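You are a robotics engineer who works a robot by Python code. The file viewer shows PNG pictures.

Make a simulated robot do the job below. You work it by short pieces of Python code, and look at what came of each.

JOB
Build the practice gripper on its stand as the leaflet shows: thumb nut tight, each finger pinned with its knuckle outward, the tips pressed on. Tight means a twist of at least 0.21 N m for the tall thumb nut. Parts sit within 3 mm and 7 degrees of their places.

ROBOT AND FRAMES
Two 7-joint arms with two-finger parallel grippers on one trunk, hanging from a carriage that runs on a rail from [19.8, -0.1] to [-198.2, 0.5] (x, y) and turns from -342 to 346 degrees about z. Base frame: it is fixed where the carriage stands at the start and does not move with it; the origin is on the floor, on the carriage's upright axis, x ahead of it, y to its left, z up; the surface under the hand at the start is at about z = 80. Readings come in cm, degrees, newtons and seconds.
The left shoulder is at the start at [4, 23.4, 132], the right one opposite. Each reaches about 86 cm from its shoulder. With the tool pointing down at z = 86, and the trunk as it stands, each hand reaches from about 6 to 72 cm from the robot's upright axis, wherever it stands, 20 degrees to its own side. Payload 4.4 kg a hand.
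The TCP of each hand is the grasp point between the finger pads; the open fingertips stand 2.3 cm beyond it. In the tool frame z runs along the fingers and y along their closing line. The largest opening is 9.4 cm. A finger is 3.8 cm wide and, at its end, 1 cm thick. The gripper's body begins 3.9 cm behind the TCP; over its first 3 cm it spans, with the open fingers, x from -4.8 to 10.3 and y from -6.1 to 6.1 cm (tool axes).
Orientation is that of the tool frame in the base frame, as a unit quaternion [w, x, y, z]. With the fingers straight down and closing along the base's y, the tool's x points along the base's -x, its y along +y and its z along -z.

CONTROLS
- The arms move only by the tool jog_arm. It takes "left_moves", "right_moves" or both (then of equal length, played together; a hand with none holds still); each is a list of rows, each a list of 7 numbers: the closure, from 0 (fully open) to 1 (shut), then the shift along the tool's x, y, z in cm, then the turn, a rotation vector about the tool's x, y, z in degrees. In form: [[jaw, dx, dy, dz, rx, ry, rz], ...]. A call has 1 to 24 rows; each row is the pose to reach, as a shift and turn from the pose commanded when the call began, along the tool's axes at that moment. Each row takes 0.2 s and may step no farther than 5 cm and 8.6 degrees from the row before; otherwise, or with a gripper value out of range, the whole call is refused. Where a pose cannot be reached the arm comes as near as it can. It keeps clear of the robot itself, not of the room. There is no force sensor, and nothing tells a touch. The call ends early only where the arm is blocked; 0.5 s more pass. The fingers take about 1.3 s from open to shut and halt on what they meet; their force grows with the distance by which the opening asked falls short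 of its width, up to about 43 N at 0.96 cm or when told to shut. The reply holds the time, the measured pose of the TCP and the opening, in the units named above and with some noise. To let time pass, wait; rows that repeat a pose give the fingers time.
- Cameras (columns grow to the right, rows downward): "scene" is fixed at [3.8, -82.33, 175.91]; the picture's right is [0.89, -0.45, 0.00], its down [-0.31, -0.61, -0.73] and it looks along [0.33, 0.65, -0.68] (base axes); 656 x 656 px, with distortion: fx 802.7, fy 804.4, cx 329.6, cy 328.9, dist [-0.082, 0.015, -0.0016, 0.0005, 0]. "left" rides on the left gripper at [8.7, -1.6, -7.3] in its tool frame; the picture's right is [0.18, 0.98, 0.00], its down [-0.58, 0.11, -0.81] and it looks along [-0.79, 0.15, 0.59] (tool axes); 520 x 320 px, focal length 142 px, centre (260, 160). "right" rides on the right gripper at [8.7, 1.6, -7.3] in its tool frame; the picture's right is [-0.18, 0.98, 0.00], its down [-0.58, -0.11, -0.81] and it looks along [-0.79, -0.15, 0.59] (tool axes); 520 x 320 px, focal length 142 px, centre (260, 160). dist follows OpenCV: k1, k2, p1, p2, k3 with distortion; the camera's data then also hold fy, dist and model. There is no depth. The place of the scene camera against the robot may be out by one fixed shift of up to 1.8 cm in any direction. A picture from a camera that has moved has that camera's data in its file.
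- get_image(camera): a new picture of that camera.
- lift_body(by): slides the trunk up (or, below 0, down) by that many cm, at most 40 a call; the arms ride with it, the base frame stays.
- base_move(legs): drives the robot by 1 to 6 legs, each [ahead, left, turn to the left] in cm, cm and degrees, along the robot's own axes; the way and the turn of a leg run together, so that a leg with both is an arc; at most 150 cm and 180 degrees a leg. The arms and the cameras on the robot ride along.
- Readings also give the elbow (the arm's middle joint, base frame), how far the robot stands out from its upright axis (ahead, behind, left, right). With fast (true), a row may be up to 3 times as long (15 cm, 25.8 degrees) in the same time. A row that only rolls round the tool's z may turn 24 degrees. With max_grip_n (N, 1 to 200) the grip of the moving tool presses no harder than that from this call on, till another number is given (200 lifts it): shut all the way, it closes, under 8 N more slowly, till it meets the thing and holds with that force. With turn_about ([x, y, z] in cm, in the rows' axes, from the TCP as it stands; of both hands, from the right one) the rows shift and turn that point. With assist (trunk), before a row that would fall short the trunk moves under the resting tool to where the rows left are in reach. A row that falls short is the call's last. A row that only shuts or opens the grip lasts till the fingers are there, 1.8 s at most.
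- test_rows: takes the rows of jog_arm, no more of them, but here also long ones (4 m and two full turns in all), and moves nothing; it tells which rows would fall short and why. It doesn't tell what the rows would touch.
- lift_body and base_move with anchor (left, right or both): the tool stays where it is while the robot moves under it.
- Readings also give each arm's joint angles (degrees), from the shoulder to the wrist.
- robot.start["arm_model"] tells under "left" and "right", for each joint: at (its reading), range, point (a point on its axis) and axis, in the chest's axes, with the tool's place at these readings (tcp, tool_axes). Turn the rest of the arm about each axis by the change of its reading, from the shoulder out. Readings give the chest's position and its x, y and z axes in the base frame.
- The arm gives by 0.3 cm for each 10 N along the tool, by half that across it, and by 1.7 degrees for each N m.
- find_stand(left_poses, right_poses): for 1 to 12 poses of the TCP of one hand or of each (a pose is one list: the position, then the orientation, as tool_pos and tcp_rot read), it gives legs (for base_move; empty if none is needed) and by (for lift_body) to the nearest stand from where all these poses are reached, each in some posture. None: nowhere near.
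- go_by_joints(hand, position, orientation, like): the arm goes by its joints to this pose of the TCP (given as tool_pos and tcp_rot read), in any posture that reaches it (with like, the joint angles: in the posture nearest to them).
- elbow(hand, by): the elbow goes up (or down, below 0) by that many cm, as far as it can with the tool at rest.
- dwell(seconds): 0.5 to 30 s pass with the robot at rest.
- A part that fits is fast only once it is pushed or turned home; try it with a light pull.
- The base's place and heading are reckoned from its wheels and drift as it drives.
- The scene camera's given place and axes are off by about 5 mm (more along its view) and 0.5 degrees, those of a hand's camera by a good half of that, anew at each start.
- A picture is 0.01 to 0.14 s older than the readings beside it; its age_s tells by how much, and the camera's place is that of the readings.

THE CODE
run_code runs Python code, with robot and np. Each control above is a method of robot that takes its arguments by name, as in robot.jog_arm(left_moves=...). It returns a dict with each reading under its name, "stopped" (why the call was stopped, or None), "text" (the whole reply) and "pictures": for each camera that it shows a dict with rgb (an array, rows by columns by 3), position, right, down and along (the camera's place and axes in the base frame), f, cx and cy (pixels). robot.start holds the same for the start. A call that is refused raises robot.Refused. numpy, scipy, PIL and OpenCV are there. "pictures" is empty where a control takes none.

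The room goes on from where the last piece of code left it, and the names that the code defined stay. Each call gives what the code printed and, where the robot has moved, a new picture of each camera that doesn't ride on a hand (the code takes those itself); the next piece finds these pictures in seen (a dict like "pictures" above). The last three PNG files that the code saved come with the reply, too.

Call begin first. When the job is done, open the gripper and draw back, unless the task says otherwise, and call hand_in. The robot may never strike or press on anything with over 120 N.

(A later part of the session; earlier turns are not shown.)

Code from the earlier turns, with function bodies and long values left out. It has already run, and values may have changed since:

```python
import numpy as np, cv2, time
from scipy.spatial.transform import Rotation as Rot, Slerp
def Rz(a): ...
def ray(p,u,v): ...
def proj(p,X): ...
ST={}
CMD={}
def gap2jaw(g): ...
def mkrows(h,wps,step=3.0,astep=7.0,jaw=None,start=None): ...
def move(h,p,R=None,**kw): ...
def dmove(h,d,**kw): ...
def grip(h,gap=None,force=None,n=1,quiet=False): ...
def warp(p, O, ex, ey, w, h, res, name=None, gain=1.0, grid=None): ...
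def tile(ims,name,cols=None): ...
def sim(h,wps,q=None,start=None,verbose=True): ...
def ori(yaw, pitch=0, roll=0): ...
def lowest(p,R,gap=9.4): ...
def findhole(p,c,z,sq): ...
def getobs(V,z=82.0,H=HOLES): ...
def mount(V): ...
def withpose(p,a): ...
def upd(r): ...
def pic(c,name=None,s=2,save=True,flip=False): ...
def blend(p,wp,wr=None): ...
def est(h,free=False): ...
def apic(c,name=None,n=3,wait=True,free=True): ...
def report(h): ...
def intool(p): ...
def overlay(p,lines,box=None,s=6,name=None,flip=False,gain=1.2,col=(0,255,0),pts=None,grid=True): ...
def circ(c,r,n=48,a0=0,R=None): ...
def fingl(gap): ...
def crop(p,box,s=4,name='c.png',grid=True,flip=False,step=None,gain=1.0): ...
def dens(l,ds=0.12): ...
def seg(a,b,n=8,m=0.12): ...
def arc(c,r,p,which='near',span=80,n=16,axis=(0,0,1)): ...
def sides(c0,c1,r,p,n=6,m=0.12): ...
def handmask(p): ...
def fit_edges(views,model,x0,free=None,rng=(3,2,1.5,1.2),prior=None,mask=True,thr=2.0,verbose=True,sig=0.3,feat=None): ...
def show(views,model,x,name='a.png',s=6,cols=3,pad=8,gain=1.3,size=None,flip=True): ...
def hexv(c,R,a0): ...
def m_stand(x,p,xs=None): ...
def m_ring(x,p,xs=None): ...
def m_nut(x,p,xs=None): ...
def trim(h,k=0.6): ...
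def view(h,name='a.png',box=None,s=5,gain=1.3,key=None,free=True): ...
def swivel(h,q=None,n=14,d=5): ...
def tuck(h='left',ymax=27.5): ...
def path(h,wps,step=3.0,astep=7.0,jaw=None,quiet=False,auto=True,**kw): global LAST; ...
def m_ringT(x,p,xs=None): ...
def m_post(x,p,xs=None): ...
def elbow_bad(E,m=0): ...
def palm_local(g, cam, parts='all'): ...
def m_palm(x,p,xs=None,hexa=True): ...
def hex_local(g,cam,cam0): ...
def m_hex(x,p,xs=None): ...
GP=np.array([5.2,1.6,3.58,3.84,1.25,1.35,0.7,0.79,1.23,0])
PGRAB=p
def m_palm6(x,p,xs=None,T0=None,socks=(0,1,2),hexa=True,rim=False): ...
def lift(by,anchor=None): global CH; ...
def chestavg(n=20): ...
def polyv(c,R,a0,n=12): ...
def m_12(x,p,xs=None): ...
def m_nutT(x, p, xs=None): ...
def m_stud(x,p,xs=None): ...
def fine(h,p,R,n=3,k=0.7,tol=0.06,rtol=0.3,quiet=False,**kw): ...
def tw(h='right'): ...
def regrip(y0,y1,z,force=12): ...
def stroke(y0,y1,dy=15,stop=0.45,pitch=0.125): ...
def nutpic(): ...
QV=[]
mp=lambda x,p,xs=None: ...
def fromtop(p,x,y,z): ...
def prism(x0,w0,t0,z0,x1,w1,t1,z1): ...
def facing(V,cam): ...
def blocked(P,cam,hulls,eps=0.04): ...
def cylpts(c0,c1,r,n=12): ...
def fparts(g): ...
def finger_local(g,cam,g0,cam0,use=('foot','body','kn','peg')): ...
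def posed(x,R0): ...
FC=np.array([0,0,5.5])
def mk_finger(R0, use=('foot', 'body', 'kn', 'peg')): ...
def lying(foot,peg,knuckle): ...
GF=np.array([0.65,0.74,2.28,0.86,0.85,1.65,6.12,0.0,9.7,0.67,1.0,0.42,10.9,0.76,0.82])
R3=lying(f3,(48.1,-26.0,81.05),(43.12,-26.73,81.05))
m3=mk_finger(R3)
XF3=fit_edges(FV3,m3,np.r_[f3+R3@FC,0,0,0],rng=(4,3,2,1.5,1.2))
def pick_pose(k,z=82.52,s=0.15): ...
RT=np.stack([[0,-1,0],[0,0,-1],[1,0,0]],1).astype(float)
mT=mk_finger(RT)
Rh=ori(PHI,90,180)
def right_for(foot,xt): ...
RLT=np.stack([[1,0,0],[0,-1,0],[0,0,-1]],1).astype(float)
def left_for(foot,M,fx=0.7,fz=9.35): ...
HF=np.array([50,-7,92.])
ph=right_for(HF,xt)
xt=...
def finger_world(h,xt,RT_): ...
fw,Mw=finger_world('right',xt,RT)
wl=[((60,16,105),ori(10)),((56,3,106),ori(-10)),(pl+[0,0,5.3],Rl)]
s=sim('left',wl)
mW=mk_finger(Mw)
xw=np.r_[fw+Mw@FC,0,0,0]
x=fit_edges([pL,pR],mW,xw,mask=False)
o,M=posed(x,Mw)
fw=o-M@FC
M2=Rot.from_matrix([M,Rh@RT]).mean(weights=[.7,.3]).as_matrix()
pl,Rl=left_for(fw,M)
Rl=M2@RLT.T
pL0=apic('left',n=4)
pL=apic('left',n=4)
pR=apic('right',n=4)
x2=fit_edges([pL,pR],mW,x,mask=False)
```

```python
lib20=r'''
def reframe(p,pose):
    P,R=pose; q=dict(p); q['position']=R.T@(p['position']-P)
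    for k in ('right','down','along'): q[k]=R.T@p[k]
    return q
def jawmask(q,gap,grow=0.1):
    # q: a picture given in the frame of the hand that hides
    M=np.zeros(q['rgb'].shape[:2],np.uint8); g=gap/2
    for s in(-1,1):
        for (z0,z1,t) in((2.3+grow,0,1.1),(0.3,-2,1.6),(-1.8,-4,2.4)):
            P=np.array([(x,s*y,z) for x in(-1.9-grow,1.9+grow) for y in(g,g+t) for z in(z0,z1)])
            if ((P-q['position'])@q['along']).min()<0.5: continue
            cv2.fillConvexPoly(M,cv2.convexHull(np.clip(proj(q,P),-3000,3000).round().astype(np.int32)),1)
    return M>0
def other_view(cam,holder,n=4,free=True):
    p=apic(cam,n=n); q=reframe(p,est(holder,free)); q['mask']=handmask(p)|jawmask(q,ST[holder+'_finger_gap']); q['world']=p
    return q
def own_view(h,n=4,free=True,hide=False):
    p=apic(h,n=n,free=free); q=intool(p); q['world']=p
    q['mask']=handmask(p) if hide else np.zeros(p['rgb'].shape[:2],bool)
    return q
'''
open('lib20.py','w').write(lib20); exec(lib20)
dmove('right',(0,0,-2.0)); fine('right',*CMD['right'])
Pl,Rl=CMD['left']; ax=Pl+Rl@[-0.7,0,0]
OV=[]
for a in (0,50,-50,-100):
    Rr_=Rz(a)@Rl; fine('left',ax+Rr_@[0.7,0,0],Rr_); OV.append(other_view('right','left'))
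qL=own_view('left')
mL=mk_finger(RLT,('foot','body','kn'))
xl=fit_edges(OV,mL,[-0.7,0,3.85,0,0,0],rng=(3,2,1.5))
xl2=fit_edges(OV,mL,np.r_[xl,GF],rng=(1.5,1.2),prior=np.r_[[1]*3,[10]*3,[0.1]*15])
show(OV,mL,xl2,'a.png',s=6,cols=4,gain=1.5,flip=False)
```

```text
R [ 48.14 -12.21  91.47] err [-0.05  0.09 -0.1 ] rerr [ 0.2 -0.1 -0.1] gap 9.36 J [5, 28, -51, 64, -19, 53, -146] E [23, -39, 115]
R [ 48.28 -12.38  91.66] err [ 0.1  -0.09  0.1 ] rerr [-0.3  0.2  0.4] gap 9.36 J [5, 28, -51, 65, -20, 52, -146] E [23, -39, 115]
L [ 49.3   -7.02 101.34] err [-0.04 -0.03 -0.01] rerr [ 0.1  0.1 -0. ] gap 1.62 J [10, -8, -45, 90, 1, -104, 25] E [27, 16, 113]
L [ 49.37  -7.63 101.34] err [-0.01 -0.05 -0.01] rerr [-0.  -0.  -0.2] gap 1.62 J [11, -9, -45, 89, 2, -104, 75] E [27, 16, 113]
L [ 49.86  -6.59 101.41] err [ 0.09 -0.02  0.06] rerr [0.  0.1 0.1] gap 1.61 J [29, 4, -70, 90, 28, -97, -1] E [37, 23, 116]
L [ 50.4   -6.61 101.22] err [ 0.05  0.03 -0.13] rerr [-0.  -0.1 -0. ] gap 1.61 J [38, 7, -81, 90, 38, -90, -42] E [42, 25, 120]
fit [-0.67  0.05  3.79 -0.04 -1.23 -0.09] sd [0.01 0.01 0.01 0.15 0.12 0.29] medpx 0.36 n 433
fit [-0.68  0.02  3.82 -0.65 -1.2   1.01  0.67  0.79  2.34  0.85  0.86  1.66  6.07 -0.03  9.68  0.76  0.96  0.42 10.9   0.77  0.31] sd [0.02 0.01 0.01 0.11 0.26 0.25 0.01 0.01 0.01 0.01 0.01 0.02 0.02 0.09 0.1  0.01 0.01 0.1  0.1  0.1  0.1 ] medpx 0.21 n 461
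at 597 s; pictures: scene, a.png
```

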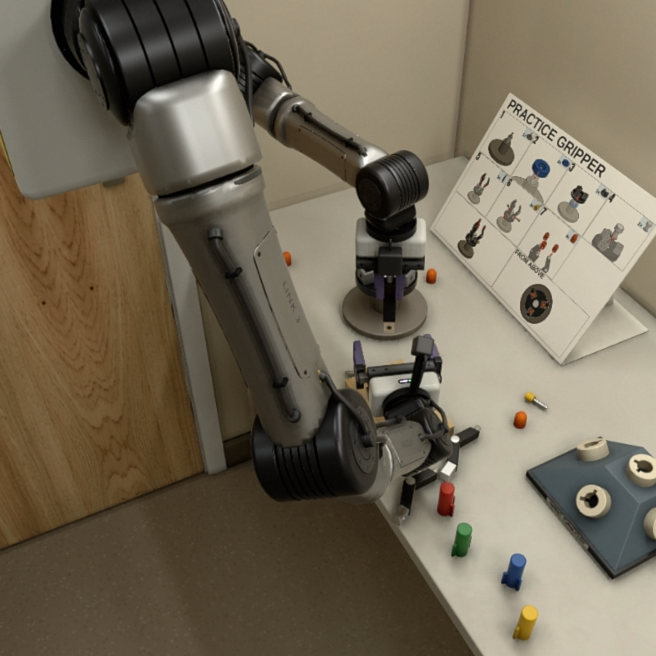

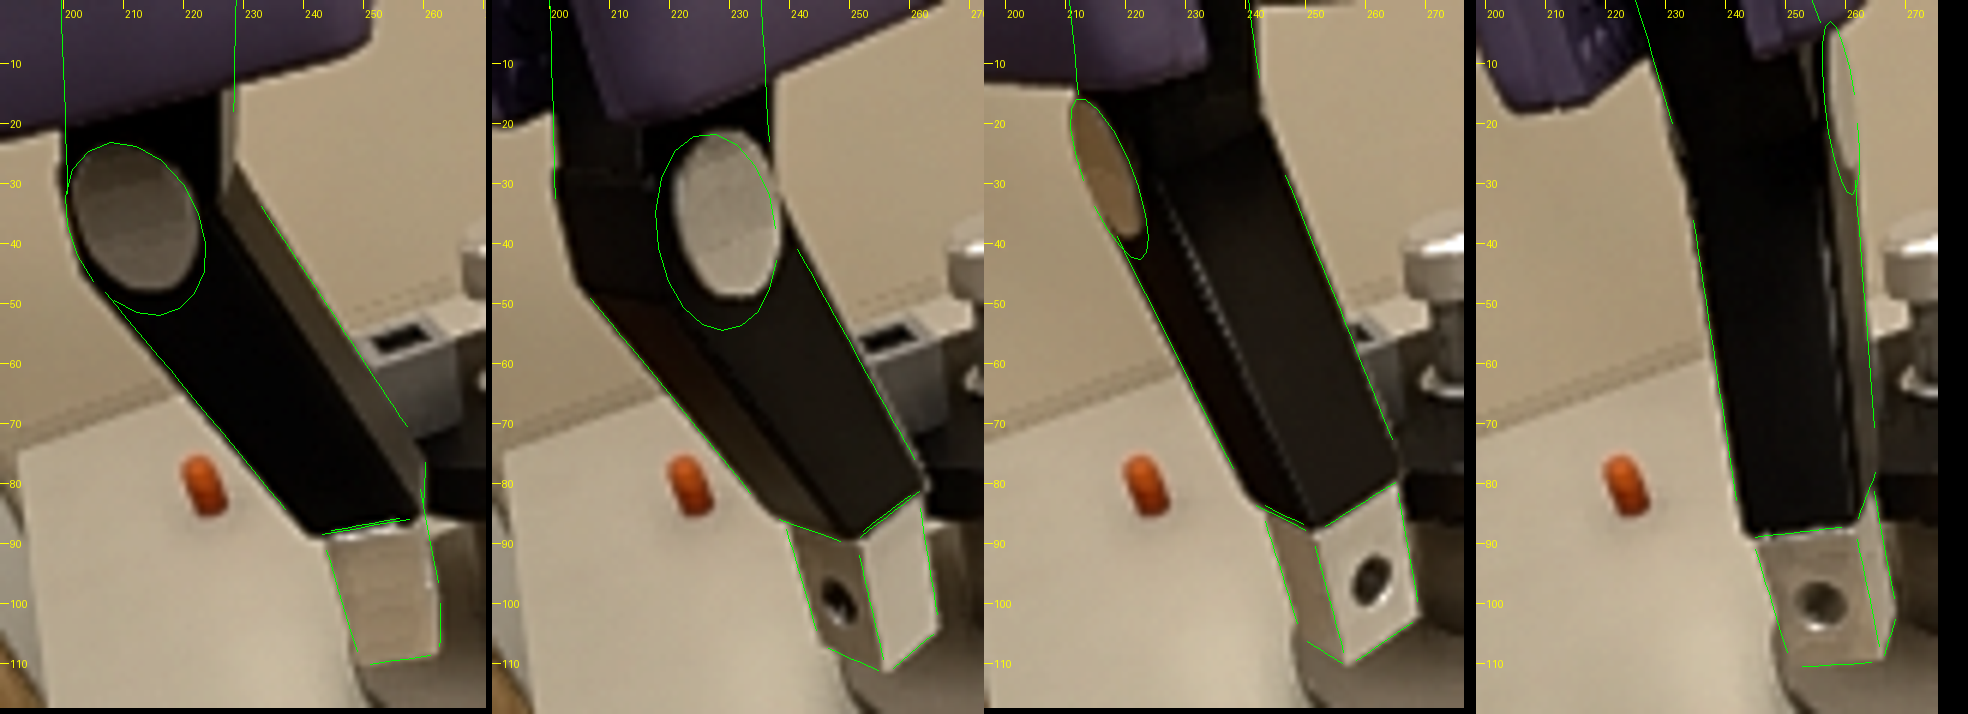

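```python
GF=np.array([0.68,0.79,2.32,0.85,0.85,1.65,6.12,0.0,9.7,0.67,1.0,0.42,10.9,0.76,0.72])
xl=fit_edges(OV,mL,xl,rng=(1.5,1.2))
mF=mk_finger(RLT,('foot',))
def footT(x,R0=RLT):
    o,M=posed(x,R0); return o-M@FC,M
print('all',footT(xl)[0])
xf=fit_edges(OV,mF,xl,free=[0,1,2],rng=(1.5,1.2)); print('foot',footT(xf)[0])
for q in OV+[qL]:
    xx=fit_edges([q],mF,xf,free=[0,1,2],rng=(1.5,1.2),prior=[.1,.1,.03,1,1,1],verbose=False); print(footT(xx)[0])
f,M=footT(xf)
def onplane(p,u,v,o,n):
    a,d=ray(p,u,v); return a+d*((o-a)@n)/(d@n)
for q,uv,s in ((OV[1],(247.5,99.7),1),(OV[2],(261,96.2),-1),(OV[3],(255.6,100.3),-1),(qL,(259.6,98.3),1)):
    print('hole',M.T@(onplane(q,*uv,f+M@[s*0.68,0,0],M[:,0])-f))
PC=np.array([58.53,7.82,87.36]); PA=57.6
print('socket hole',[Rz(46.85).T@(onplane(PGRAB,261.3,132.3,np.array([67.07,30.87,80])+Rz(46.85)@[2.33,0,0],Rz(46.85)[:,0])-[67.07,30.87,80])])
p=OV[0]['world']; M_=Rz(PA-120)
ims=[warp(p,PC+M_@[4.83,0,2.7],M_[:,1],(0,0,-1),4,4,100,gain=1.5),warp(QV[2],PC+M_@[4.83,0,2.7],M_[:,1],(0,0,-1),4,4,100,gain=1.5),warp(PGRAB,np.array([67.07,30.87,80])+Rz(46.85)@[2.33,0,2.7],-Rz(46.85)[:,1],(0,0,-1),4,4,100,gain=4)]
tile(ims,'a.png')
```

```text
fit [-0.66  0.03  3.81 -0.5  -1.43  0.6 ] sd [0.01 0.01 0.   0.12 0.12 0.28] medpx 0.21 n 453
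all [-0.8   0.08  9.3 ]
fit [-0.66  0.03  3.83 -0.5  -1.43  0.6 ] sd [0.01 0.01 0.01] medpx 0.20 n 191
foot [-0.8   0.08  9.33]
[-0.76  0.07  9.33]
[-0.84  0.1   9.36]
[-0.75  0.12  9.37]
[-0.75  0.07  9.33]
[-0.82  0.1   9.33]
hole [ 0.68 -0.08  1.08]
hole [-0.68  0.01  1.12]
hole [-0.68  0.04  1.1 ]
hole [ 0.68 -0.05  1.1 ]
socket hole [array([2.33, 0.01, 2.84])]
at 597 s; pictures: a.png
```

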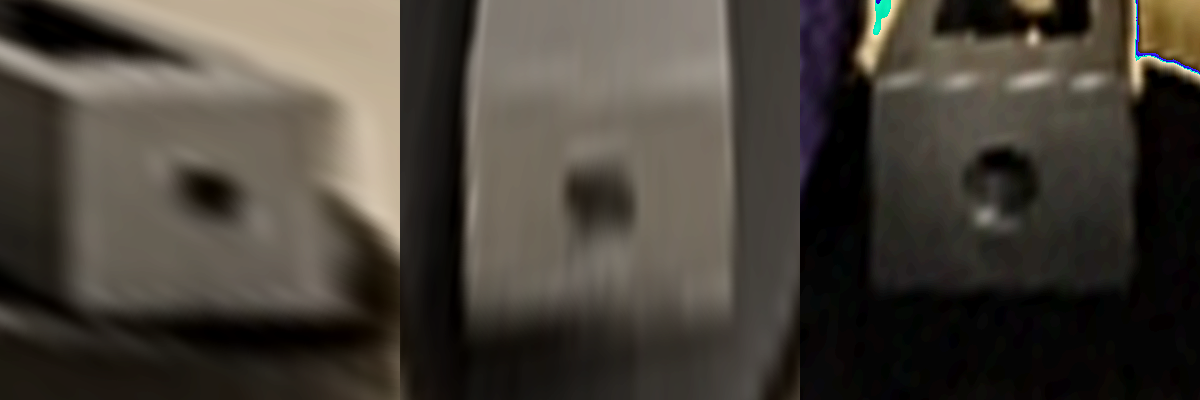

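```python
def sock(k):
    M=Rz(PA+120*k); return PC+M@[3.58,0,3.84],M
def left_target(k,h,xf,d=(0,0)):
    S,M=sock(k); f,Mt=footT(xf); R=M@Mt.T
    return S+M@[d[0],d[1],h]-R@f,R
tuck()
pt,Rt=left_target(0,3.0,xf)
wl=[(CMD['left'][0]+[0,0,2.2],CMD['left'][1]),(pt,Rt)]
s=sim('left',wl); print(np.array([np.r_[o[0],o[2]] for o in s])[::2].round(0))
path('left',wl,step=2.5)
fine('left',*left_target(0,0.35,xf),step=1)
q=own_view('left',n=5); p=q['world']
def m_sock(k):
    def m(x,p,xs=None):
        S,M=sock(k); M=Rz(x[3])@M; S=S+np.array(x[:3]); a,b,ia,ib=GP[4:8]; L=[]
        for (u,v) in((a,b),(ia,ib)):
            c=np.array([(-u,-v,0),(u,-v,0),(u,v,0),(-u,v,0),(-u,-v,0)])@M.T+S
            L+=[seg(c[i],c[i+1],8) for i in range(4)]
        return L
    return m
P,R=p['pose']
overlay(p,m_sock(0)([0,0,0,0],p)+[l@R.T+P for l in mF(xf,q)],(230,65,290,125),14,'a.png',flip=True,gain=1.4)
```

```text
sim left maxerr 0.00 elbow y 18.1 29.1 zmin 113.5 end q [  21.   11.  -36.   92.   20. -103.  -86.] elbow [ 34.  29. 115.]
[[  15.   -5.  -49.   93.    7. -106.  -70.   29.   18.  114.]
 [  16.    0.  -45.   95.   11. -106.  -74.   31.   21.  114.]
 [  18.    5.  -41.   95.   15. -105.  -79.   32.   25.  114.]
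 [  20.    9.  -37.   94.   19. -104.  -83.   33.   28.  115.]]
L [ 60.9   11.35 103.37] err [ 0.15  0.03 -0.17] rerr [ 0.  -0.1  0.2] gap 1.61 J [21, 11, -35, 92, 20, -103, -86] E [34, 29, 115]
L [ 60.72  11.34 100.89] err [-0.03  0.02 -0.  ] rerr [-0.1 -0.1  0.2] gap 1.61 J [20, 11, -36, 88, 19, -99, -87] E [33, 29, 115]
at 604 s; pictures: scene, a.png
```

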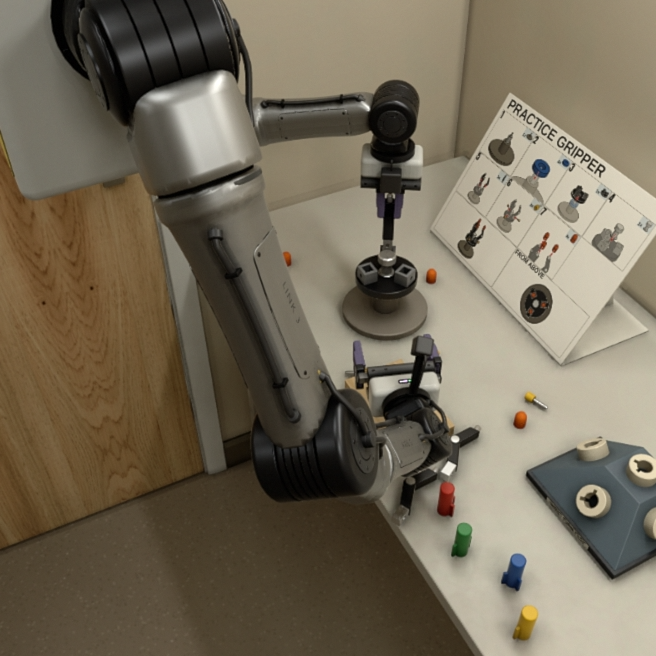

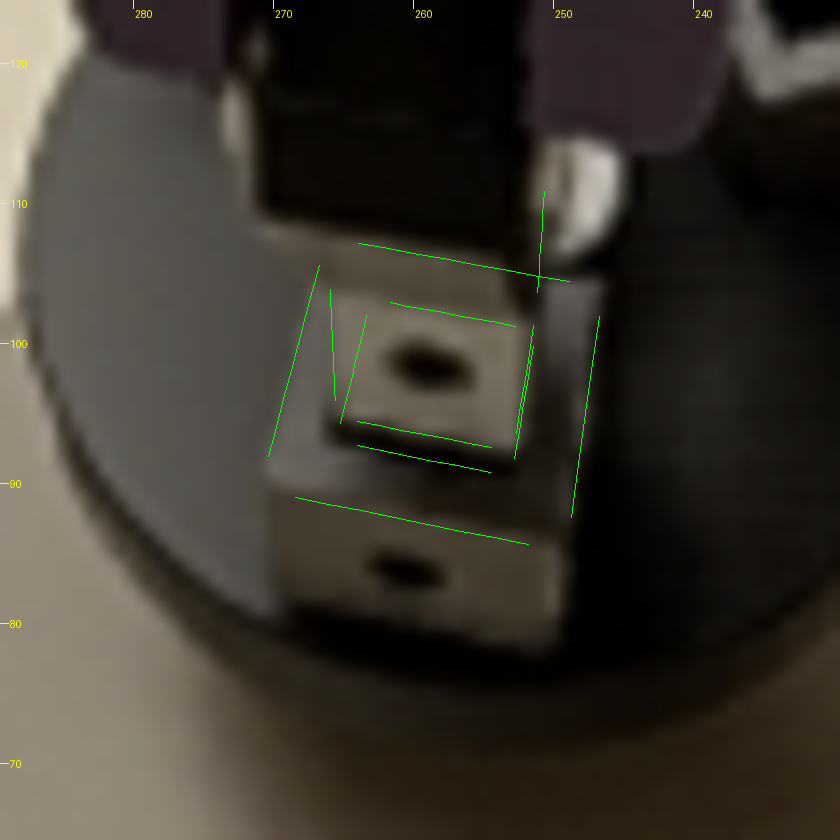

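```python
def lower(k,xf,hs,d=(0,0),lim=0.18):
    for h in hs:
        pt,Rt=left_target(k,h,xf,d); move('left',pt,Rt,step=0.3,quiet=True)
        P,R=est('left'); S,M=sock(k); e=M.T@(P-pt); er=M.T@Rot.from_matrix(R@Rt.T).as_rotvec(degrees=True)
        print('h %.2f'%h,'err(r,t,z)',e,'rot',er.round(1))
        if e[2]>lim: print('held up'); return False
    return True
ok=lower(0,xf,(0.1,-0.1,-0.3,-0.6,-1.0,-1.5,-1.9))
q=own_view('left',n=5,free=False); p=q['world']; P,R=p['pose']
overlay(p,m_sock(0)([0,0,0,0],p)+[l@R.T+P for l in mF(xf,q)],(225,70,295,135),12,'a.png',flip=True,gain=1.4)
```

```text
h 0.10 err(r,t,z) [0.   0.04 0.05] rot [-0.2 -0.   0.2]
h -0.10 err(r,t,z) [-0.09  0.06 -0.08] rot [-0.1 -0.1  0.2]
h -0.30 err(r,t,z) [-0.08  0.02  0.01] rot [-0.1 -0.1  0.2]
h -0.60 err(r,t,z) [-0.02  0.05 -0.01] rot [-0.1 -0.1  0.2]
h -1.00 err(r,t,z) [-0.03  0.05  0.05] rot [-0.2 -0.1  0.2]
h -1.50 err(r,t,z) [-0.04  0.02 -0.03] rot [-0.1 -0.1  0.2]
h -1.90 err(r,t,z) [0.02 0.   0.01] rot [-0.2  0.1  0.2]
at 609 s; pictures: scene, a.png
```

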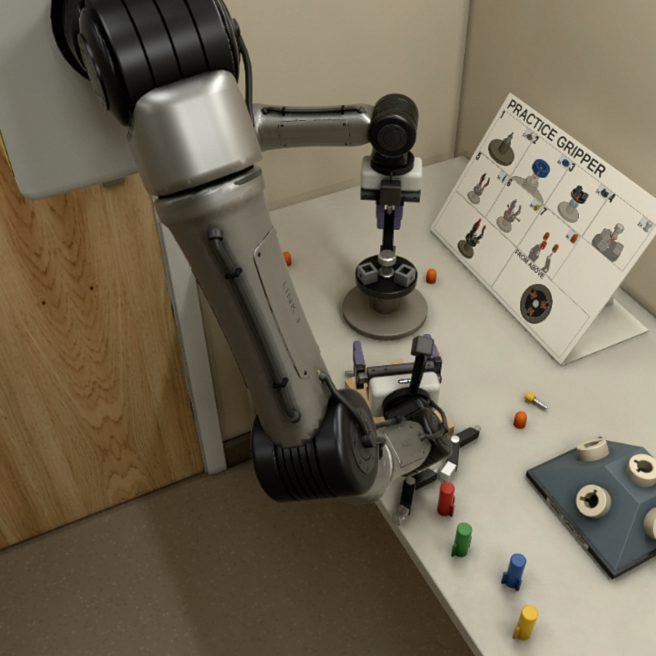

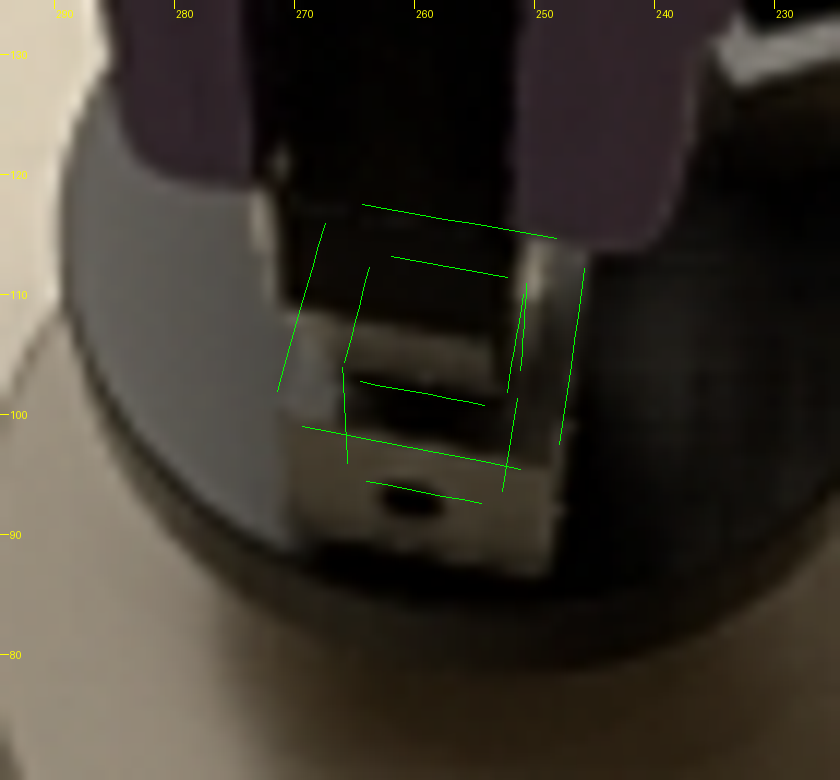

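```python
ok=lower(0,xf,(-2.1,-2.25,-2.4,-2.55),lim=0.22)
P,R=est('left'); f,Mt=footT(xf); print('foot z',(P+R@f)[2])
move('left',CMD['left'][0]*[1,1,0]+[0,0,P[2]-0.03],CMD['left'][1])
grip('left',3.6)
dmove('left',(0,0,5.5),step=1.5)
pR=apic('right',n=4); pL=apic('left',n=4)
S,M=sock(0); mI=mk_finger(M,('body','kn','peg')); xi0=np.r_[S+[0,0,-2.2]+M@FC,0,0,0]
xi=fit_edges([pL,pR],mI,xi0); print(xi0)
tile([overlay(pL,mI(xi,pL),(215,50,305,170),7,None,flip=True,gain=1.6),overlay(pR,mI(xi,pR),(240,0,320,100),8,None,gain=1.6)],'a.png')
```

```text
h -2.10 err(r,t,z) [-0.01  0.08  0.  ] rot [-0.1  0.   0.3]
h -2.25 err(r,t,z) [0.02 0.04 0.12] rot [-0.1  0.   0.2]
h -2.40 err(r,t,z) [ 0.01 -0.03  0.3 ] rot [-0.2  0.   0.2]
held up
foot z 89.09664312068547
L [60.68 11.39 98.39] err [-0.07  0.07 -0.03] rerr [-0.2 -0.1  0.2] gap 1.61 J [20, 11, -37, 84, 19, -95, -87] E [33, 29, 115]
L [60.63 11.39 98.39] err [-0.12  0.07 -0.02] rerr [-0.1  0.3  0.2] gap 3.59 J [20, 11, -37, 84, 19, -95, -87] E [33, 29, 115]
L [ 60.62  11.32 103.94] err [-0.12 -0.    0.02] rerr [-0.   0.2  0.2] gap 3.59 J [22, 12, -36, 93, 21, -104, -85] E [34, 29, 115]
fit [60.58 11.05 94.64 -1.71  1.86  2.36] sd [0.01 0.01 0.02 0.2  0.15 0.56] medpx 0.19 n 157
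[60.45 10.84 94.5   0.    0.    0.  ]
at 614 s; pictures: scene, a.png
```

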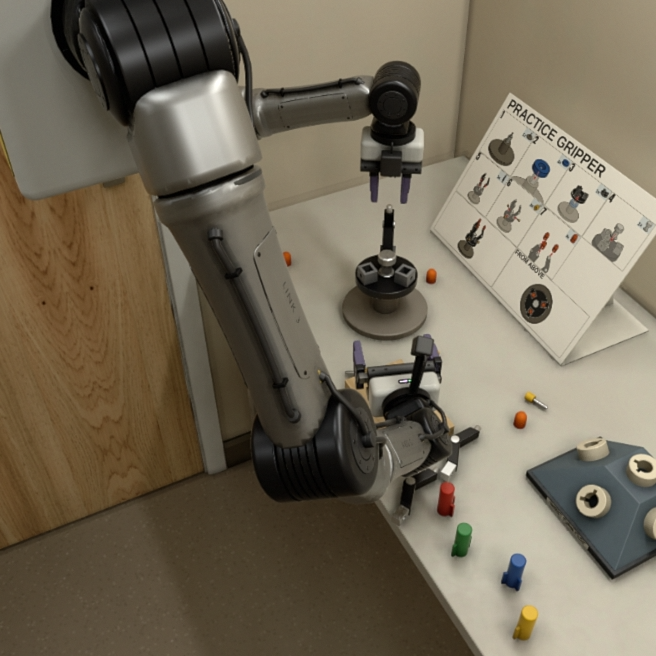

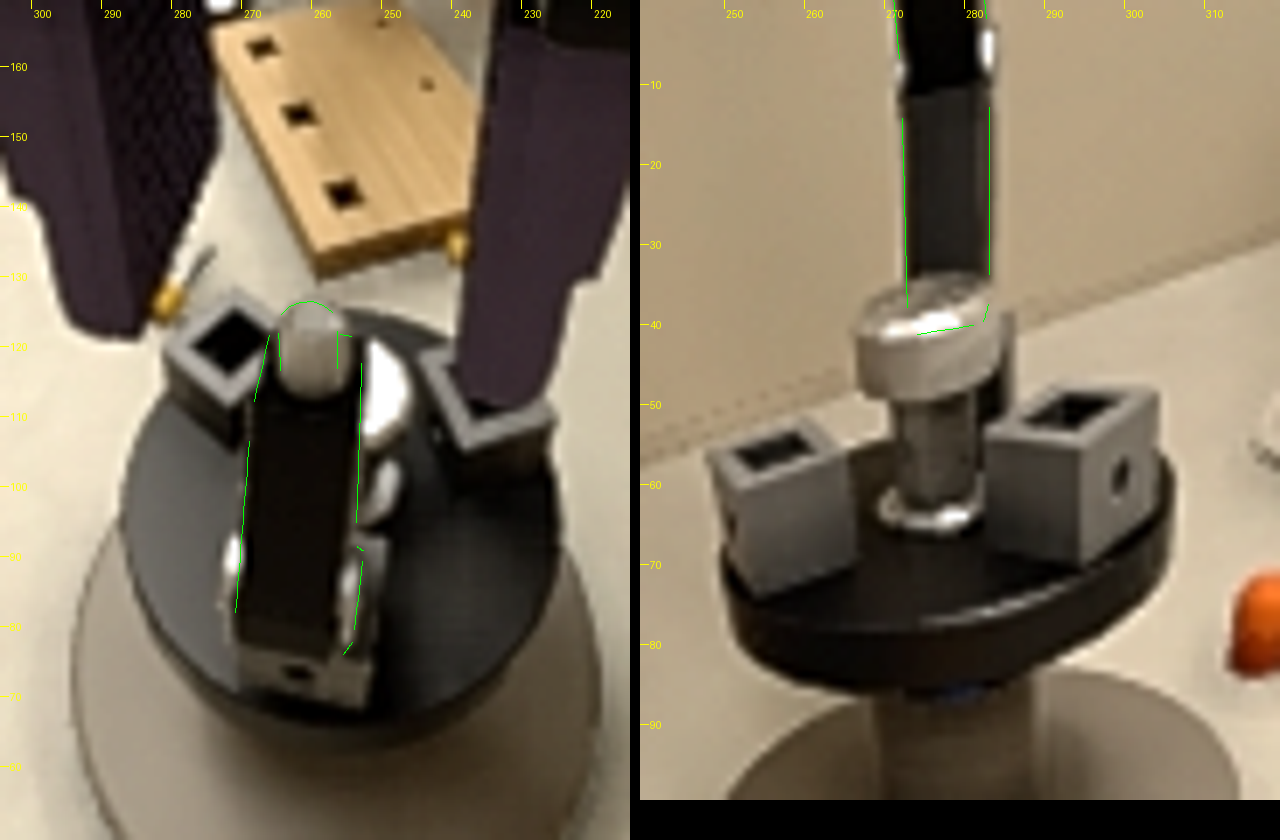

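```python
dmove('left',(0,0,2.5))
c,Rp,yaw=pick_pose(3,s=0.0); print(c,yaw)
wr=[((48,-14,96),ori(70,70,170)),((46,-18,98),ori(70,40,150)),((42,-26,96),Rp),(c+[0,0,9],Rp)]
s=sim('right',wr); print(min(lowest(*w,gap=4) for w in mkrows('right',wr)))
grip('right',3.2)
for w in wr: move('right',*w,astep=6)
fine('right',c+[0,0,4],Rp)
p=apic('right'); x=fit_edges([p],m3,XF3,free=[0,1,5],rng=(2,1.5,1.2)); print(XF3)
o,M=posed(x,R3); P,R=p['pose']; print('foot in tool',R.T@(o-M@FC-P))
overlay(p,m3(x,p),(170,0,350,170),5,'a.png',flip=True,gain=1.6)
```

```text
L [ 60.65  11.38 106.4 ] err [-0.1   0.06 -0.02] rerr [0.  0.2 0.2] gap 3.59 J [22, 11, -34, 96, 21, -108, -85] E [34, 29, 116]
[ 38.27 -30.89  82.52] 206.13219761604182
sim right maxerr 0.01 elbow y -51.3 -41.3 zmin 116.2 end q [  66.   44. -147.  108.   25.  -38.  -98.] elbow [ 43. -48. 135.]
87.97457269065053
R [ 48.2  -12.41  91.58] err [ 0.01 -0.11  0.01] rerr [-0.3  0.2  0.3] gap 3.25 J [5, 28, -51, 65, -20, 52, -146] E [23, -39, 115]
R [ 48.11 -14.18  96.08] err [ 0.11 -0.18  0.08] rerr [-0.6  0.   0.2] gap 3.25 J [12, 45, -66, 91, -25, 20, -120] E [26, -48, 121]
R [ 46.05 -18.2   98.1 ] err [ 0.05 -0.2   0.1 ] rerr [-0.5  0.   0.1] gap 3.25 J [58, 51, -124, 110, -6, -15, -94] E [39, -51, 134]
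R [ 41.97 -26.11  96.26] err [-0.03 -0.11  0.26] rerr [-0.5  0.1  0.4] gap 3.25 J [61, 49, -126, 114, 38, -52, -116] E [40, -50, 134]
R [ 38.19 -31.03  91.66] err [-0.07 -0.14  0.14] rerr [-0.5  0.   0.4] gap 3.25 J [51, 54, -124, 108, 31, -46, -118] E [36, -52, 132]
R [ 38.32 -30.89  86.53] err [0.05 0.   0.01] rerr [-0.2 -0.1  0.1] gap 3.25 J [46, 49, -123, 98, 30, -40, -117] E [36, -50, 129]
fit [ 43.22 -28.41  80.99   4.87   2.26  -1.12] sd [0.01 0.01 0.15] medpx 0.43 n 116
[ 43.2  -28.47  80.99   4.87   2.26  -1.37]
foot in tool [-0.01 -0.06  5.56]
at 626 s; pictures: scene, a.png
```

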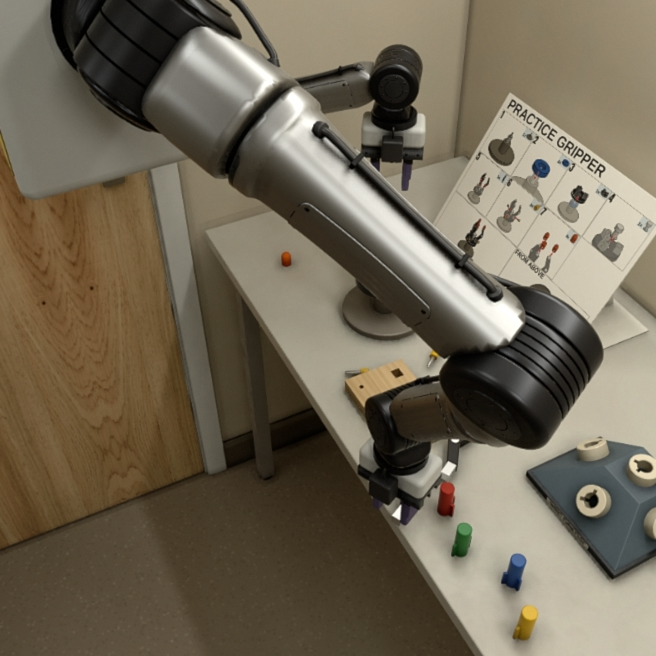

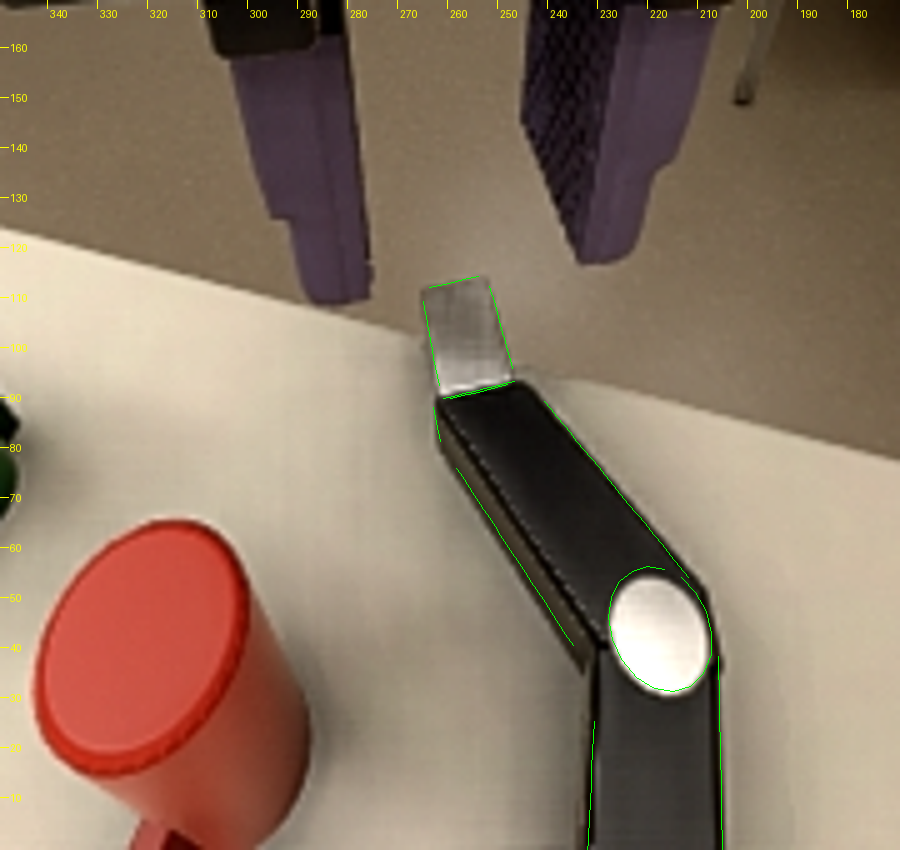

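```python
move('right',c+[0,0,1.2],Rp,step=0.8)
fine('right',c+[0,0,0.02],Rp,step=0.5)
grip('right',None,force=30)
dmove('right',(0,0,2.5),step=0.6)
q=own_view('right')
xt=fit_edges([q],mT,[5.45,0,1.5,0,0,0],mask=False,prior=[.3,.1,.2,2,3,2]); 
overlay(q,mT(xt,q),(170,0,350,170),5,'a.png',flip=True,gain=1.6)
```

```text
R [ 38.35 -30.86  83.63] err [ 0.08  0.02 -0.09] rerr [-0.2 -0.1  0.1] gap 3.25 J [44, 45, -123, 91, 30, -37, -117] E [36, -48, 128]
R [ 38.37 -30.88  82.57] err [0.1  0.01 0.03] rerr [-0.3  0.1  0.1] gap 3.25 J [43, 44, -123, 88, 31, -36, -118] E [37, -48, 127]
R [ 38.24 -30.9   82.58] err [-0.03 -0.01  0.04] rerr [-0.3  0.2  0. ] gap 1.37 J [43, 44, -123, 88, 30, -36, -118] E [36, -48, 127]
R [ 38.37 -30.99  85.04] err [ 0.11 -0.11 -0.  ] rerr [-0.3  0.2  0. ] gap 1.37 J [45, 47, -123, 94, 31, -39, -118] E [37, -49, 129]
fit [ 5.59 -0.02  1.41 -1.45  2.38  1.08] sd [0.01 0.01 0.04 0.44 0.36 0.19] medpx 0.29 n 133
at 633 s; pictures: scene, a.png
```

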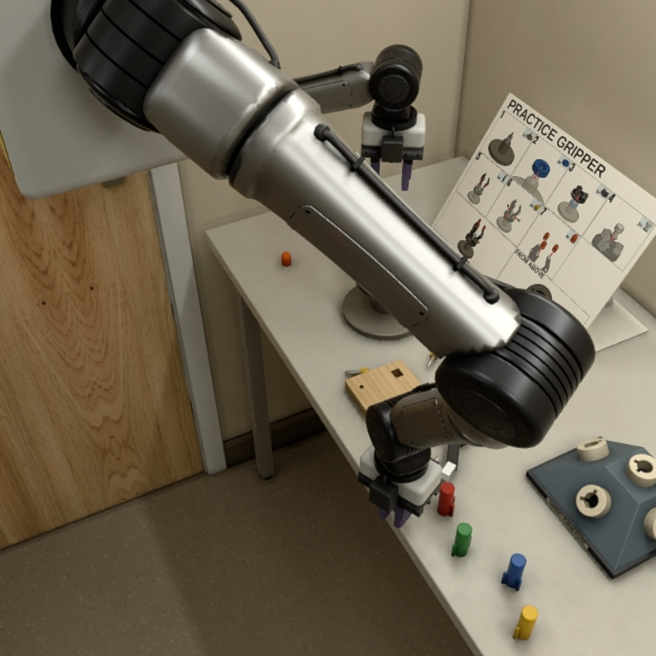

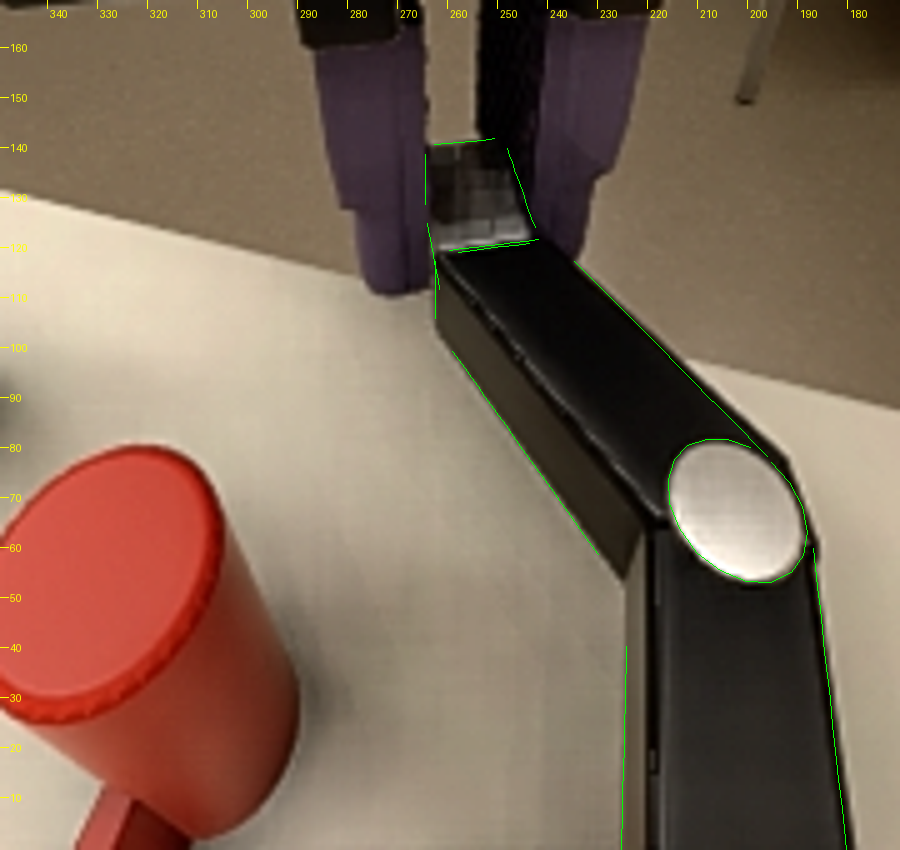

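```python
def erect():
    global xt
    P,R=CMD['right']; move('right',P*[1,1,0]+[0,0,92],R,step=2)
    ph=right_for(HF,xt)
    for w in [((46,-20,98),ori(70,20,145)),((48,-14,97),ori(70,45,155)),((50,-10,95),ori(70,70,170))]: move('right',*w,astep=6,quiet=True)
    fine('right',ph,Rh,astep=6)
    q=own_view('right'); xt=fit_edges([q],mT,xt,mask=False,prior=[.3,.1,.2,2,3,2])
def pre_take():
    global x,Mw,mW
    fw,Mw=finger_world('right',xt,RT)
    pl,Rl=left_for(fw,Rh@RT)
    path('left',[((54,1,106.5),ori(-30)),(pl+[0,0,5.3],Rl)],jaw=gap2jaw(5),quiet=True)
    fine('left',pl+[0,0,5.3],Rl)
    pL=apic('left',n=4); pR=apic('right',n=4)
    mW=mk_finger(Mw); xw=np.r_[fw+Mw@FC,0,0,0]
    x=fit_edges([pL,pR],mW,xw,mask=False); print(xw)
    tile([overlay(pL,mW(x,pL),(215,40,305,170),7,None,flip=True,gain=1.6),overlay(pR,mW(x,pR),(170,0,290,150),6,None,gain=1.6)],'a.png')
erect(); pre_take()
```

```text
R [ 38.34 -30.91  92.02] err [ 0.07 -0.02  0.02] rerr [-0.3  0.3  0.1] gap 1.37 J [52, 54, -124, 108, 32, -46, -119] E [36, -52, 133]
R [49.54 -8.63 91.94] err [-0.01 -0.05  0.04] rerr [ 0.   0.1 -0.2] gap 1.37 J [13, 28, -66, 64, -3, 48, -155] E [27, -38, 116]
fit [ 5.67  0.04  1.28 -0.49  3.34  1.81] sd [0.02 0.02 0.04 0.46 0.33 0.19] medpx 0.38 n 134
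L [ 49.32  -6.88 106.67] err [-0.    0.   -0.06] rerr [0.  0.1 0.1] gap 5.04 J [46, 8, -85, 98, 47, -93, 67] E [45, 26, 123]
fit [50.06 -7.25 97.43 -0.73 -0.57 -1.85] sd [0.   0.01 0.01 0.16 0.1  0.44] medpx 0.46 n 230
[50.04 -7.48 97.56  0.    0.    0.  ]
at 648 s; pictures: scene, a.png
```

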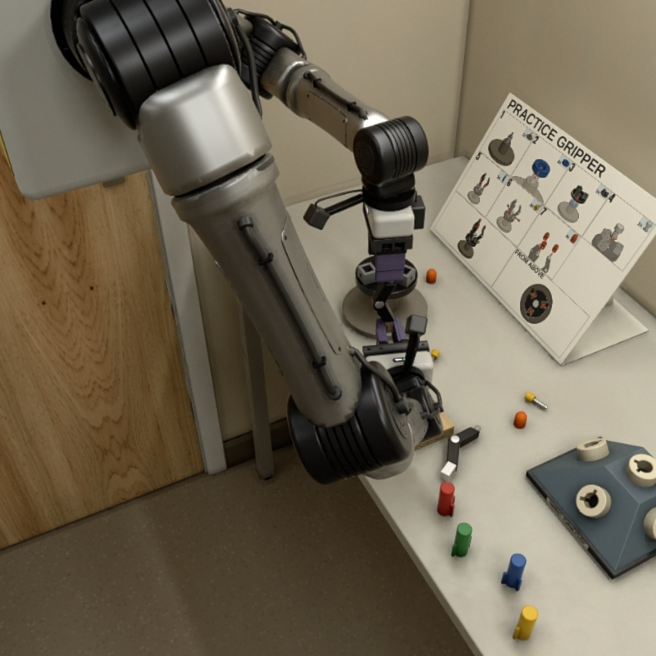

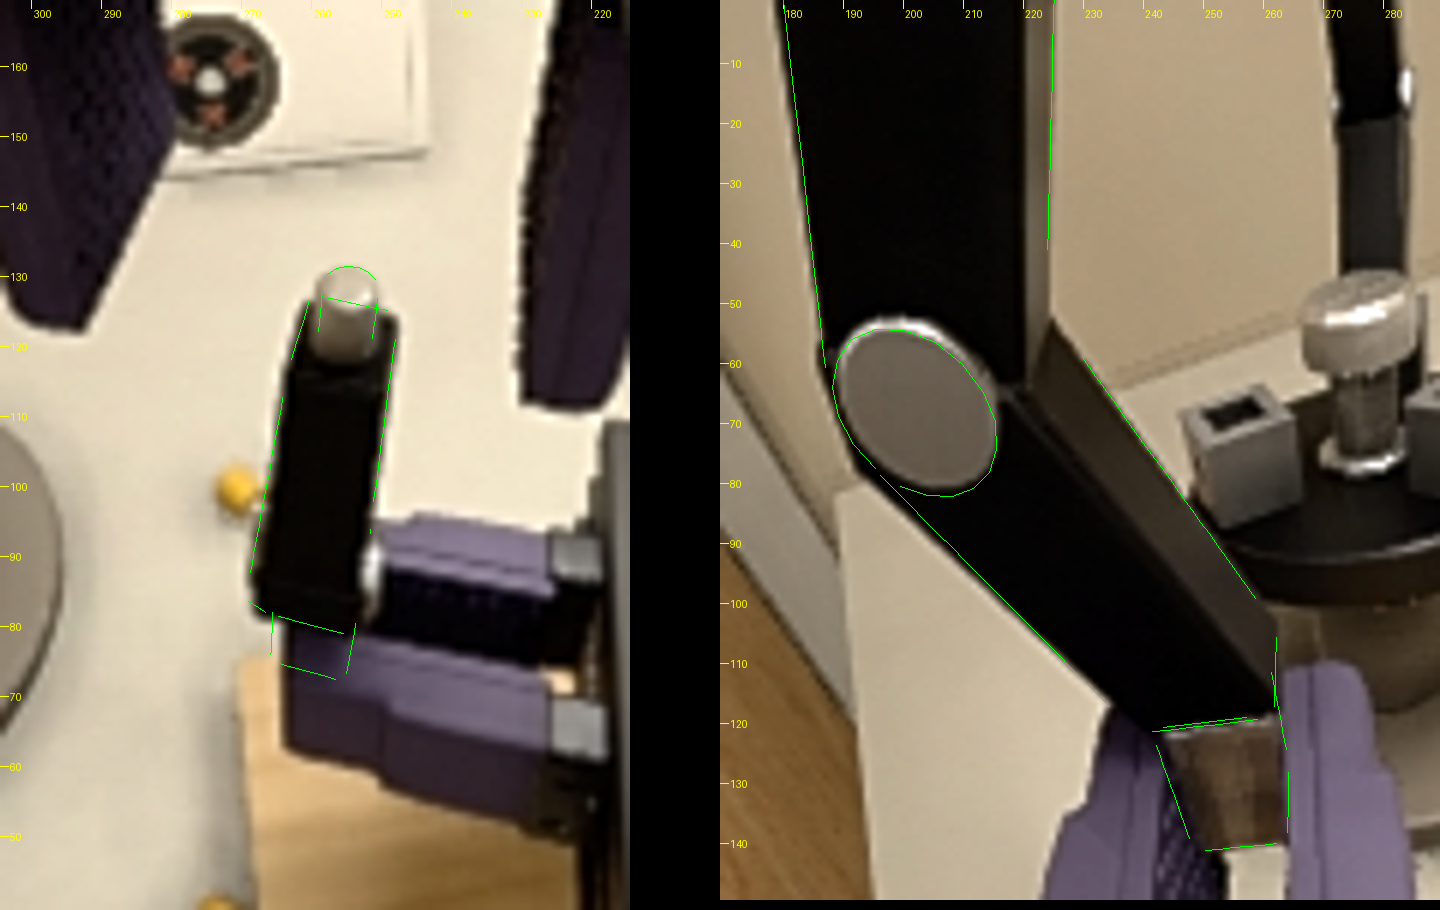

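```python
def take():
    global xl,xf,OV
    o,M=posed(x,Mw); 
    M2=Rot.from_matrix([M,Rh@RT]).mean(weights=[.6,.4]).as_matrix()
    pl=o+M@(np.array([0,0,8.2])-FC)+M2@[0.7,0,1.15]; Rl=M2@RLT.T
    move('left',pl+[0,0,2.5],Rl,step=1,quiet=True)
    fine('left',pl,Rl,step=1)
    grip('left',None,force=10)
    if not 1.5<ST['left_finger_gap']<1.8: raise RuntimeError('odd gap')
    grip('left',None,force=200)
    grip('right',4.0)
    dmove('right',-4*Rh[:,2]+[0,0,-0.3],step=1.5,quiet=True)
    grip('right',9.4,quiet=True); fine('right',*CMD['right'])
    Pl,Rl=CMD['left']; ax=Pl+Rl@[-0.7,0,0]
    OV=[]
    for a in (-50,0,50,95):
        Rr_=Rz(a)@Rl; fine('left',ax+Rr_@[0.7,0,0],Rr_,quiet=True); OV.append(other_view('right','left'))
    report('left')
    qL=own_view('left')
    xl=fit_edges(OV,mL,[-0.7,0,3.85,0,0,0],rng=(3,2,1.5,1.2))
    xf=fit_edges(OV,mF,xl,free=[0,1,2],rng=(1.5,1.2)); print('all',footT(xl)[0],'foot',footT(xf)[0])
    for q in OV+[qL]:
        xx=fit_edges([q],mF,xf,free=[0,1,2],rng=(1.5,1.2),prior=[.1,.1,.03,1,1,1],verbose=False); print(footT(xx)[0])
    show(OV,mL,xf,'a.png',s=5,cols=4,gain=1.5,flip=False)
take()
```

```text
L [ 49.42  -7.04 101.17] err [ 0.01  0.13 -0.12] rerr [0.3 0.  0.1] gap 5.04 J [43, 6, -88, 89, 44, -88, 63] E [44, 24, 122]
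L [ 49.41  -7.08 101.14] err [-0.01  0.1  -0.14] rerr [ 0.1 -0.   0.5] gap 1.64 J [43, 6, -88, 89, 43, -88, 63] E [44, 24, 122]
L [ 49.47  -7.1  101.18] err [ 0.06  0.08 -0.11] rerr [ 0.  -0.1  0.3] gap 1.63 J [43, 6, -88, 89, 43, -88, 63] E [44, 24, 122]
R [49.54 -8.62 91.89] err [-0.01 -0.03 -0.02] rerr [-0.1  0.  -0.1] gap 3.99 J [13, 28, -66, 64, -3, 48, -155] E [27, -39, 116]
R [ 48.13 -12.28  91.58] err [-0.06  0.06 -0.02] rerr [-0.1 -0.1 -0.2] gap 9.4 J [11, 32, -65, 65, -3, 51, -155] E [26, -40, 116]
L [ 49.88  -8.1  101.3 ] err [0.02 0.   0.02] rerr [-0.1 -0.1 -0.3] gap 1.62 J [27, 1, -66, 87, 27, -98, 140] E [37, 21, 116]
fit [-0.61  0.02  3.74  0.14 -1.7  -0.03] sd [0.01 0.01 0.   0.16 0.14 0.28] medpx 0.29 n 427
fit [-0.62  0.04  3.76  0.14 -1.7  -0.03] sd [0.01 0.01 0.01] medpx 0.30 n 174
all [-0.77  0.01  9.24] foot [-0.79  0.03  9.26]
[-0.77  0.07  9.27]
[-0.73  0.01  9.26]
[-0.81  0.04  9.27]
[-0.64 -0.03  9.26]
[-0.78  0.03  9.27]
at 674 s; pictures: scene, a.png
```

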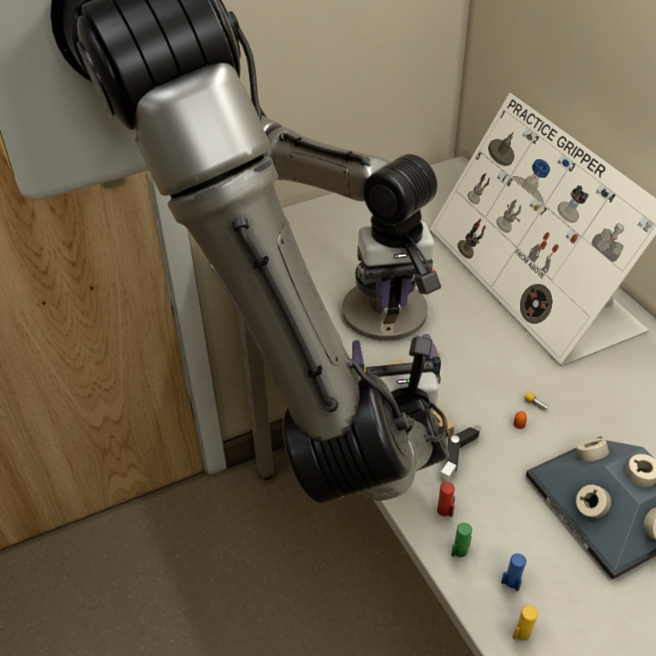

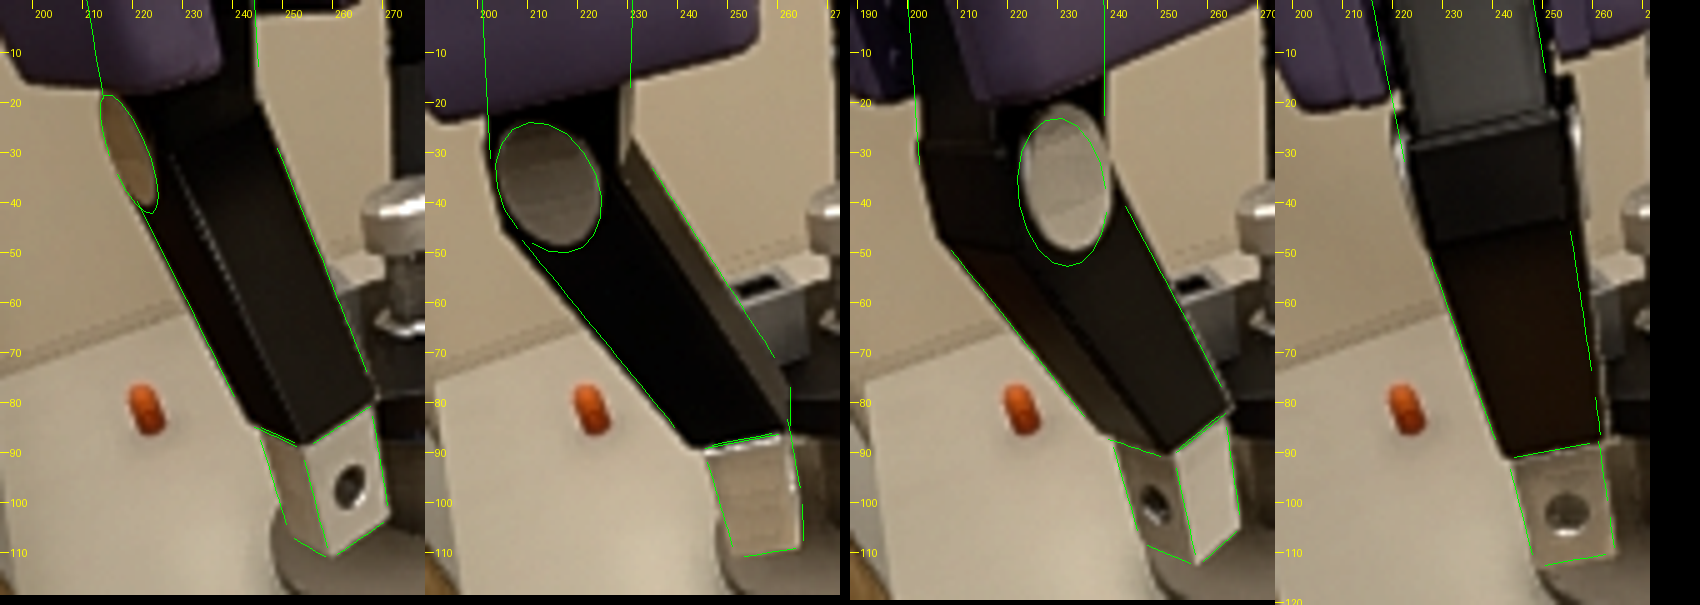

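```python
def over(k):
    pt,Rt=left_target(k,2.6,xf); S,M=sock(k)
    wl=[(CMD['left'][0]+[0,0,1.5],CMD['left'][1]),(pt+M@[3,0,0],Rt),(pt,Rt)]
    s=sim('left',wl)
    if max(o[1] for o in s)>0.1 or max(abs(o[0][6]) for o in s)>168: raise RuntimeError('plan')
    path('left',wl,step=2.5)
    fine('left',*left_target(k,0.35,xf),step=1)
    look_in(k)
def look_in(k,free=True):
    q=own_view('left',n=5,free=free); p=q['world']; P,R=p['pose']
    a=overlay(p,m_sock(k)([0,0,0,0],p)+[l@R.T+P for l in mF(xf,q)],(232,72,287,127),12,None,flip=True,gain=1.4)
    b=crop(p,(232,72,287,127),12,None,flip=True,gain=1.4); tile([a,b],'a.png')
r=upd(robot.elbow(hand='left',by=-10)); report('left')
over(2)
```

```text
L [ 49.89  -8.09 101.25] err [ 0.02  0.01 -0.04] rerr [ 0.  -0.  -0.3] gap 1.62 J [13, -9, -46, 87, 5, -103, 121] E [28, 15, 114]
sim left maxerr 0.00 elbow y 15.5 17.9 zmin 113.8 end q [  16.   -7.  -23.   87.    1. -103.  142.] elbow [ 31.  18. 114.]
L [ 60.45   4.08 102.98] err [-0.02 -0.13 -0.11] rerr [-0.3 -0.2 -0.3] gap 1.62 J [15, -7, -23, 88, 1, -103, 141] E [31, 18, 114]
L [ 60.44   4.25 100.85] err [-0.02  0.03  0.02] rerr [ 0.2 -0.4  0.2] gap 1.62 J [15, -7, -23, 84, 0, -99, 141] E [30, 18, 114]
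at 682 s; pictures: scene, a.png
```

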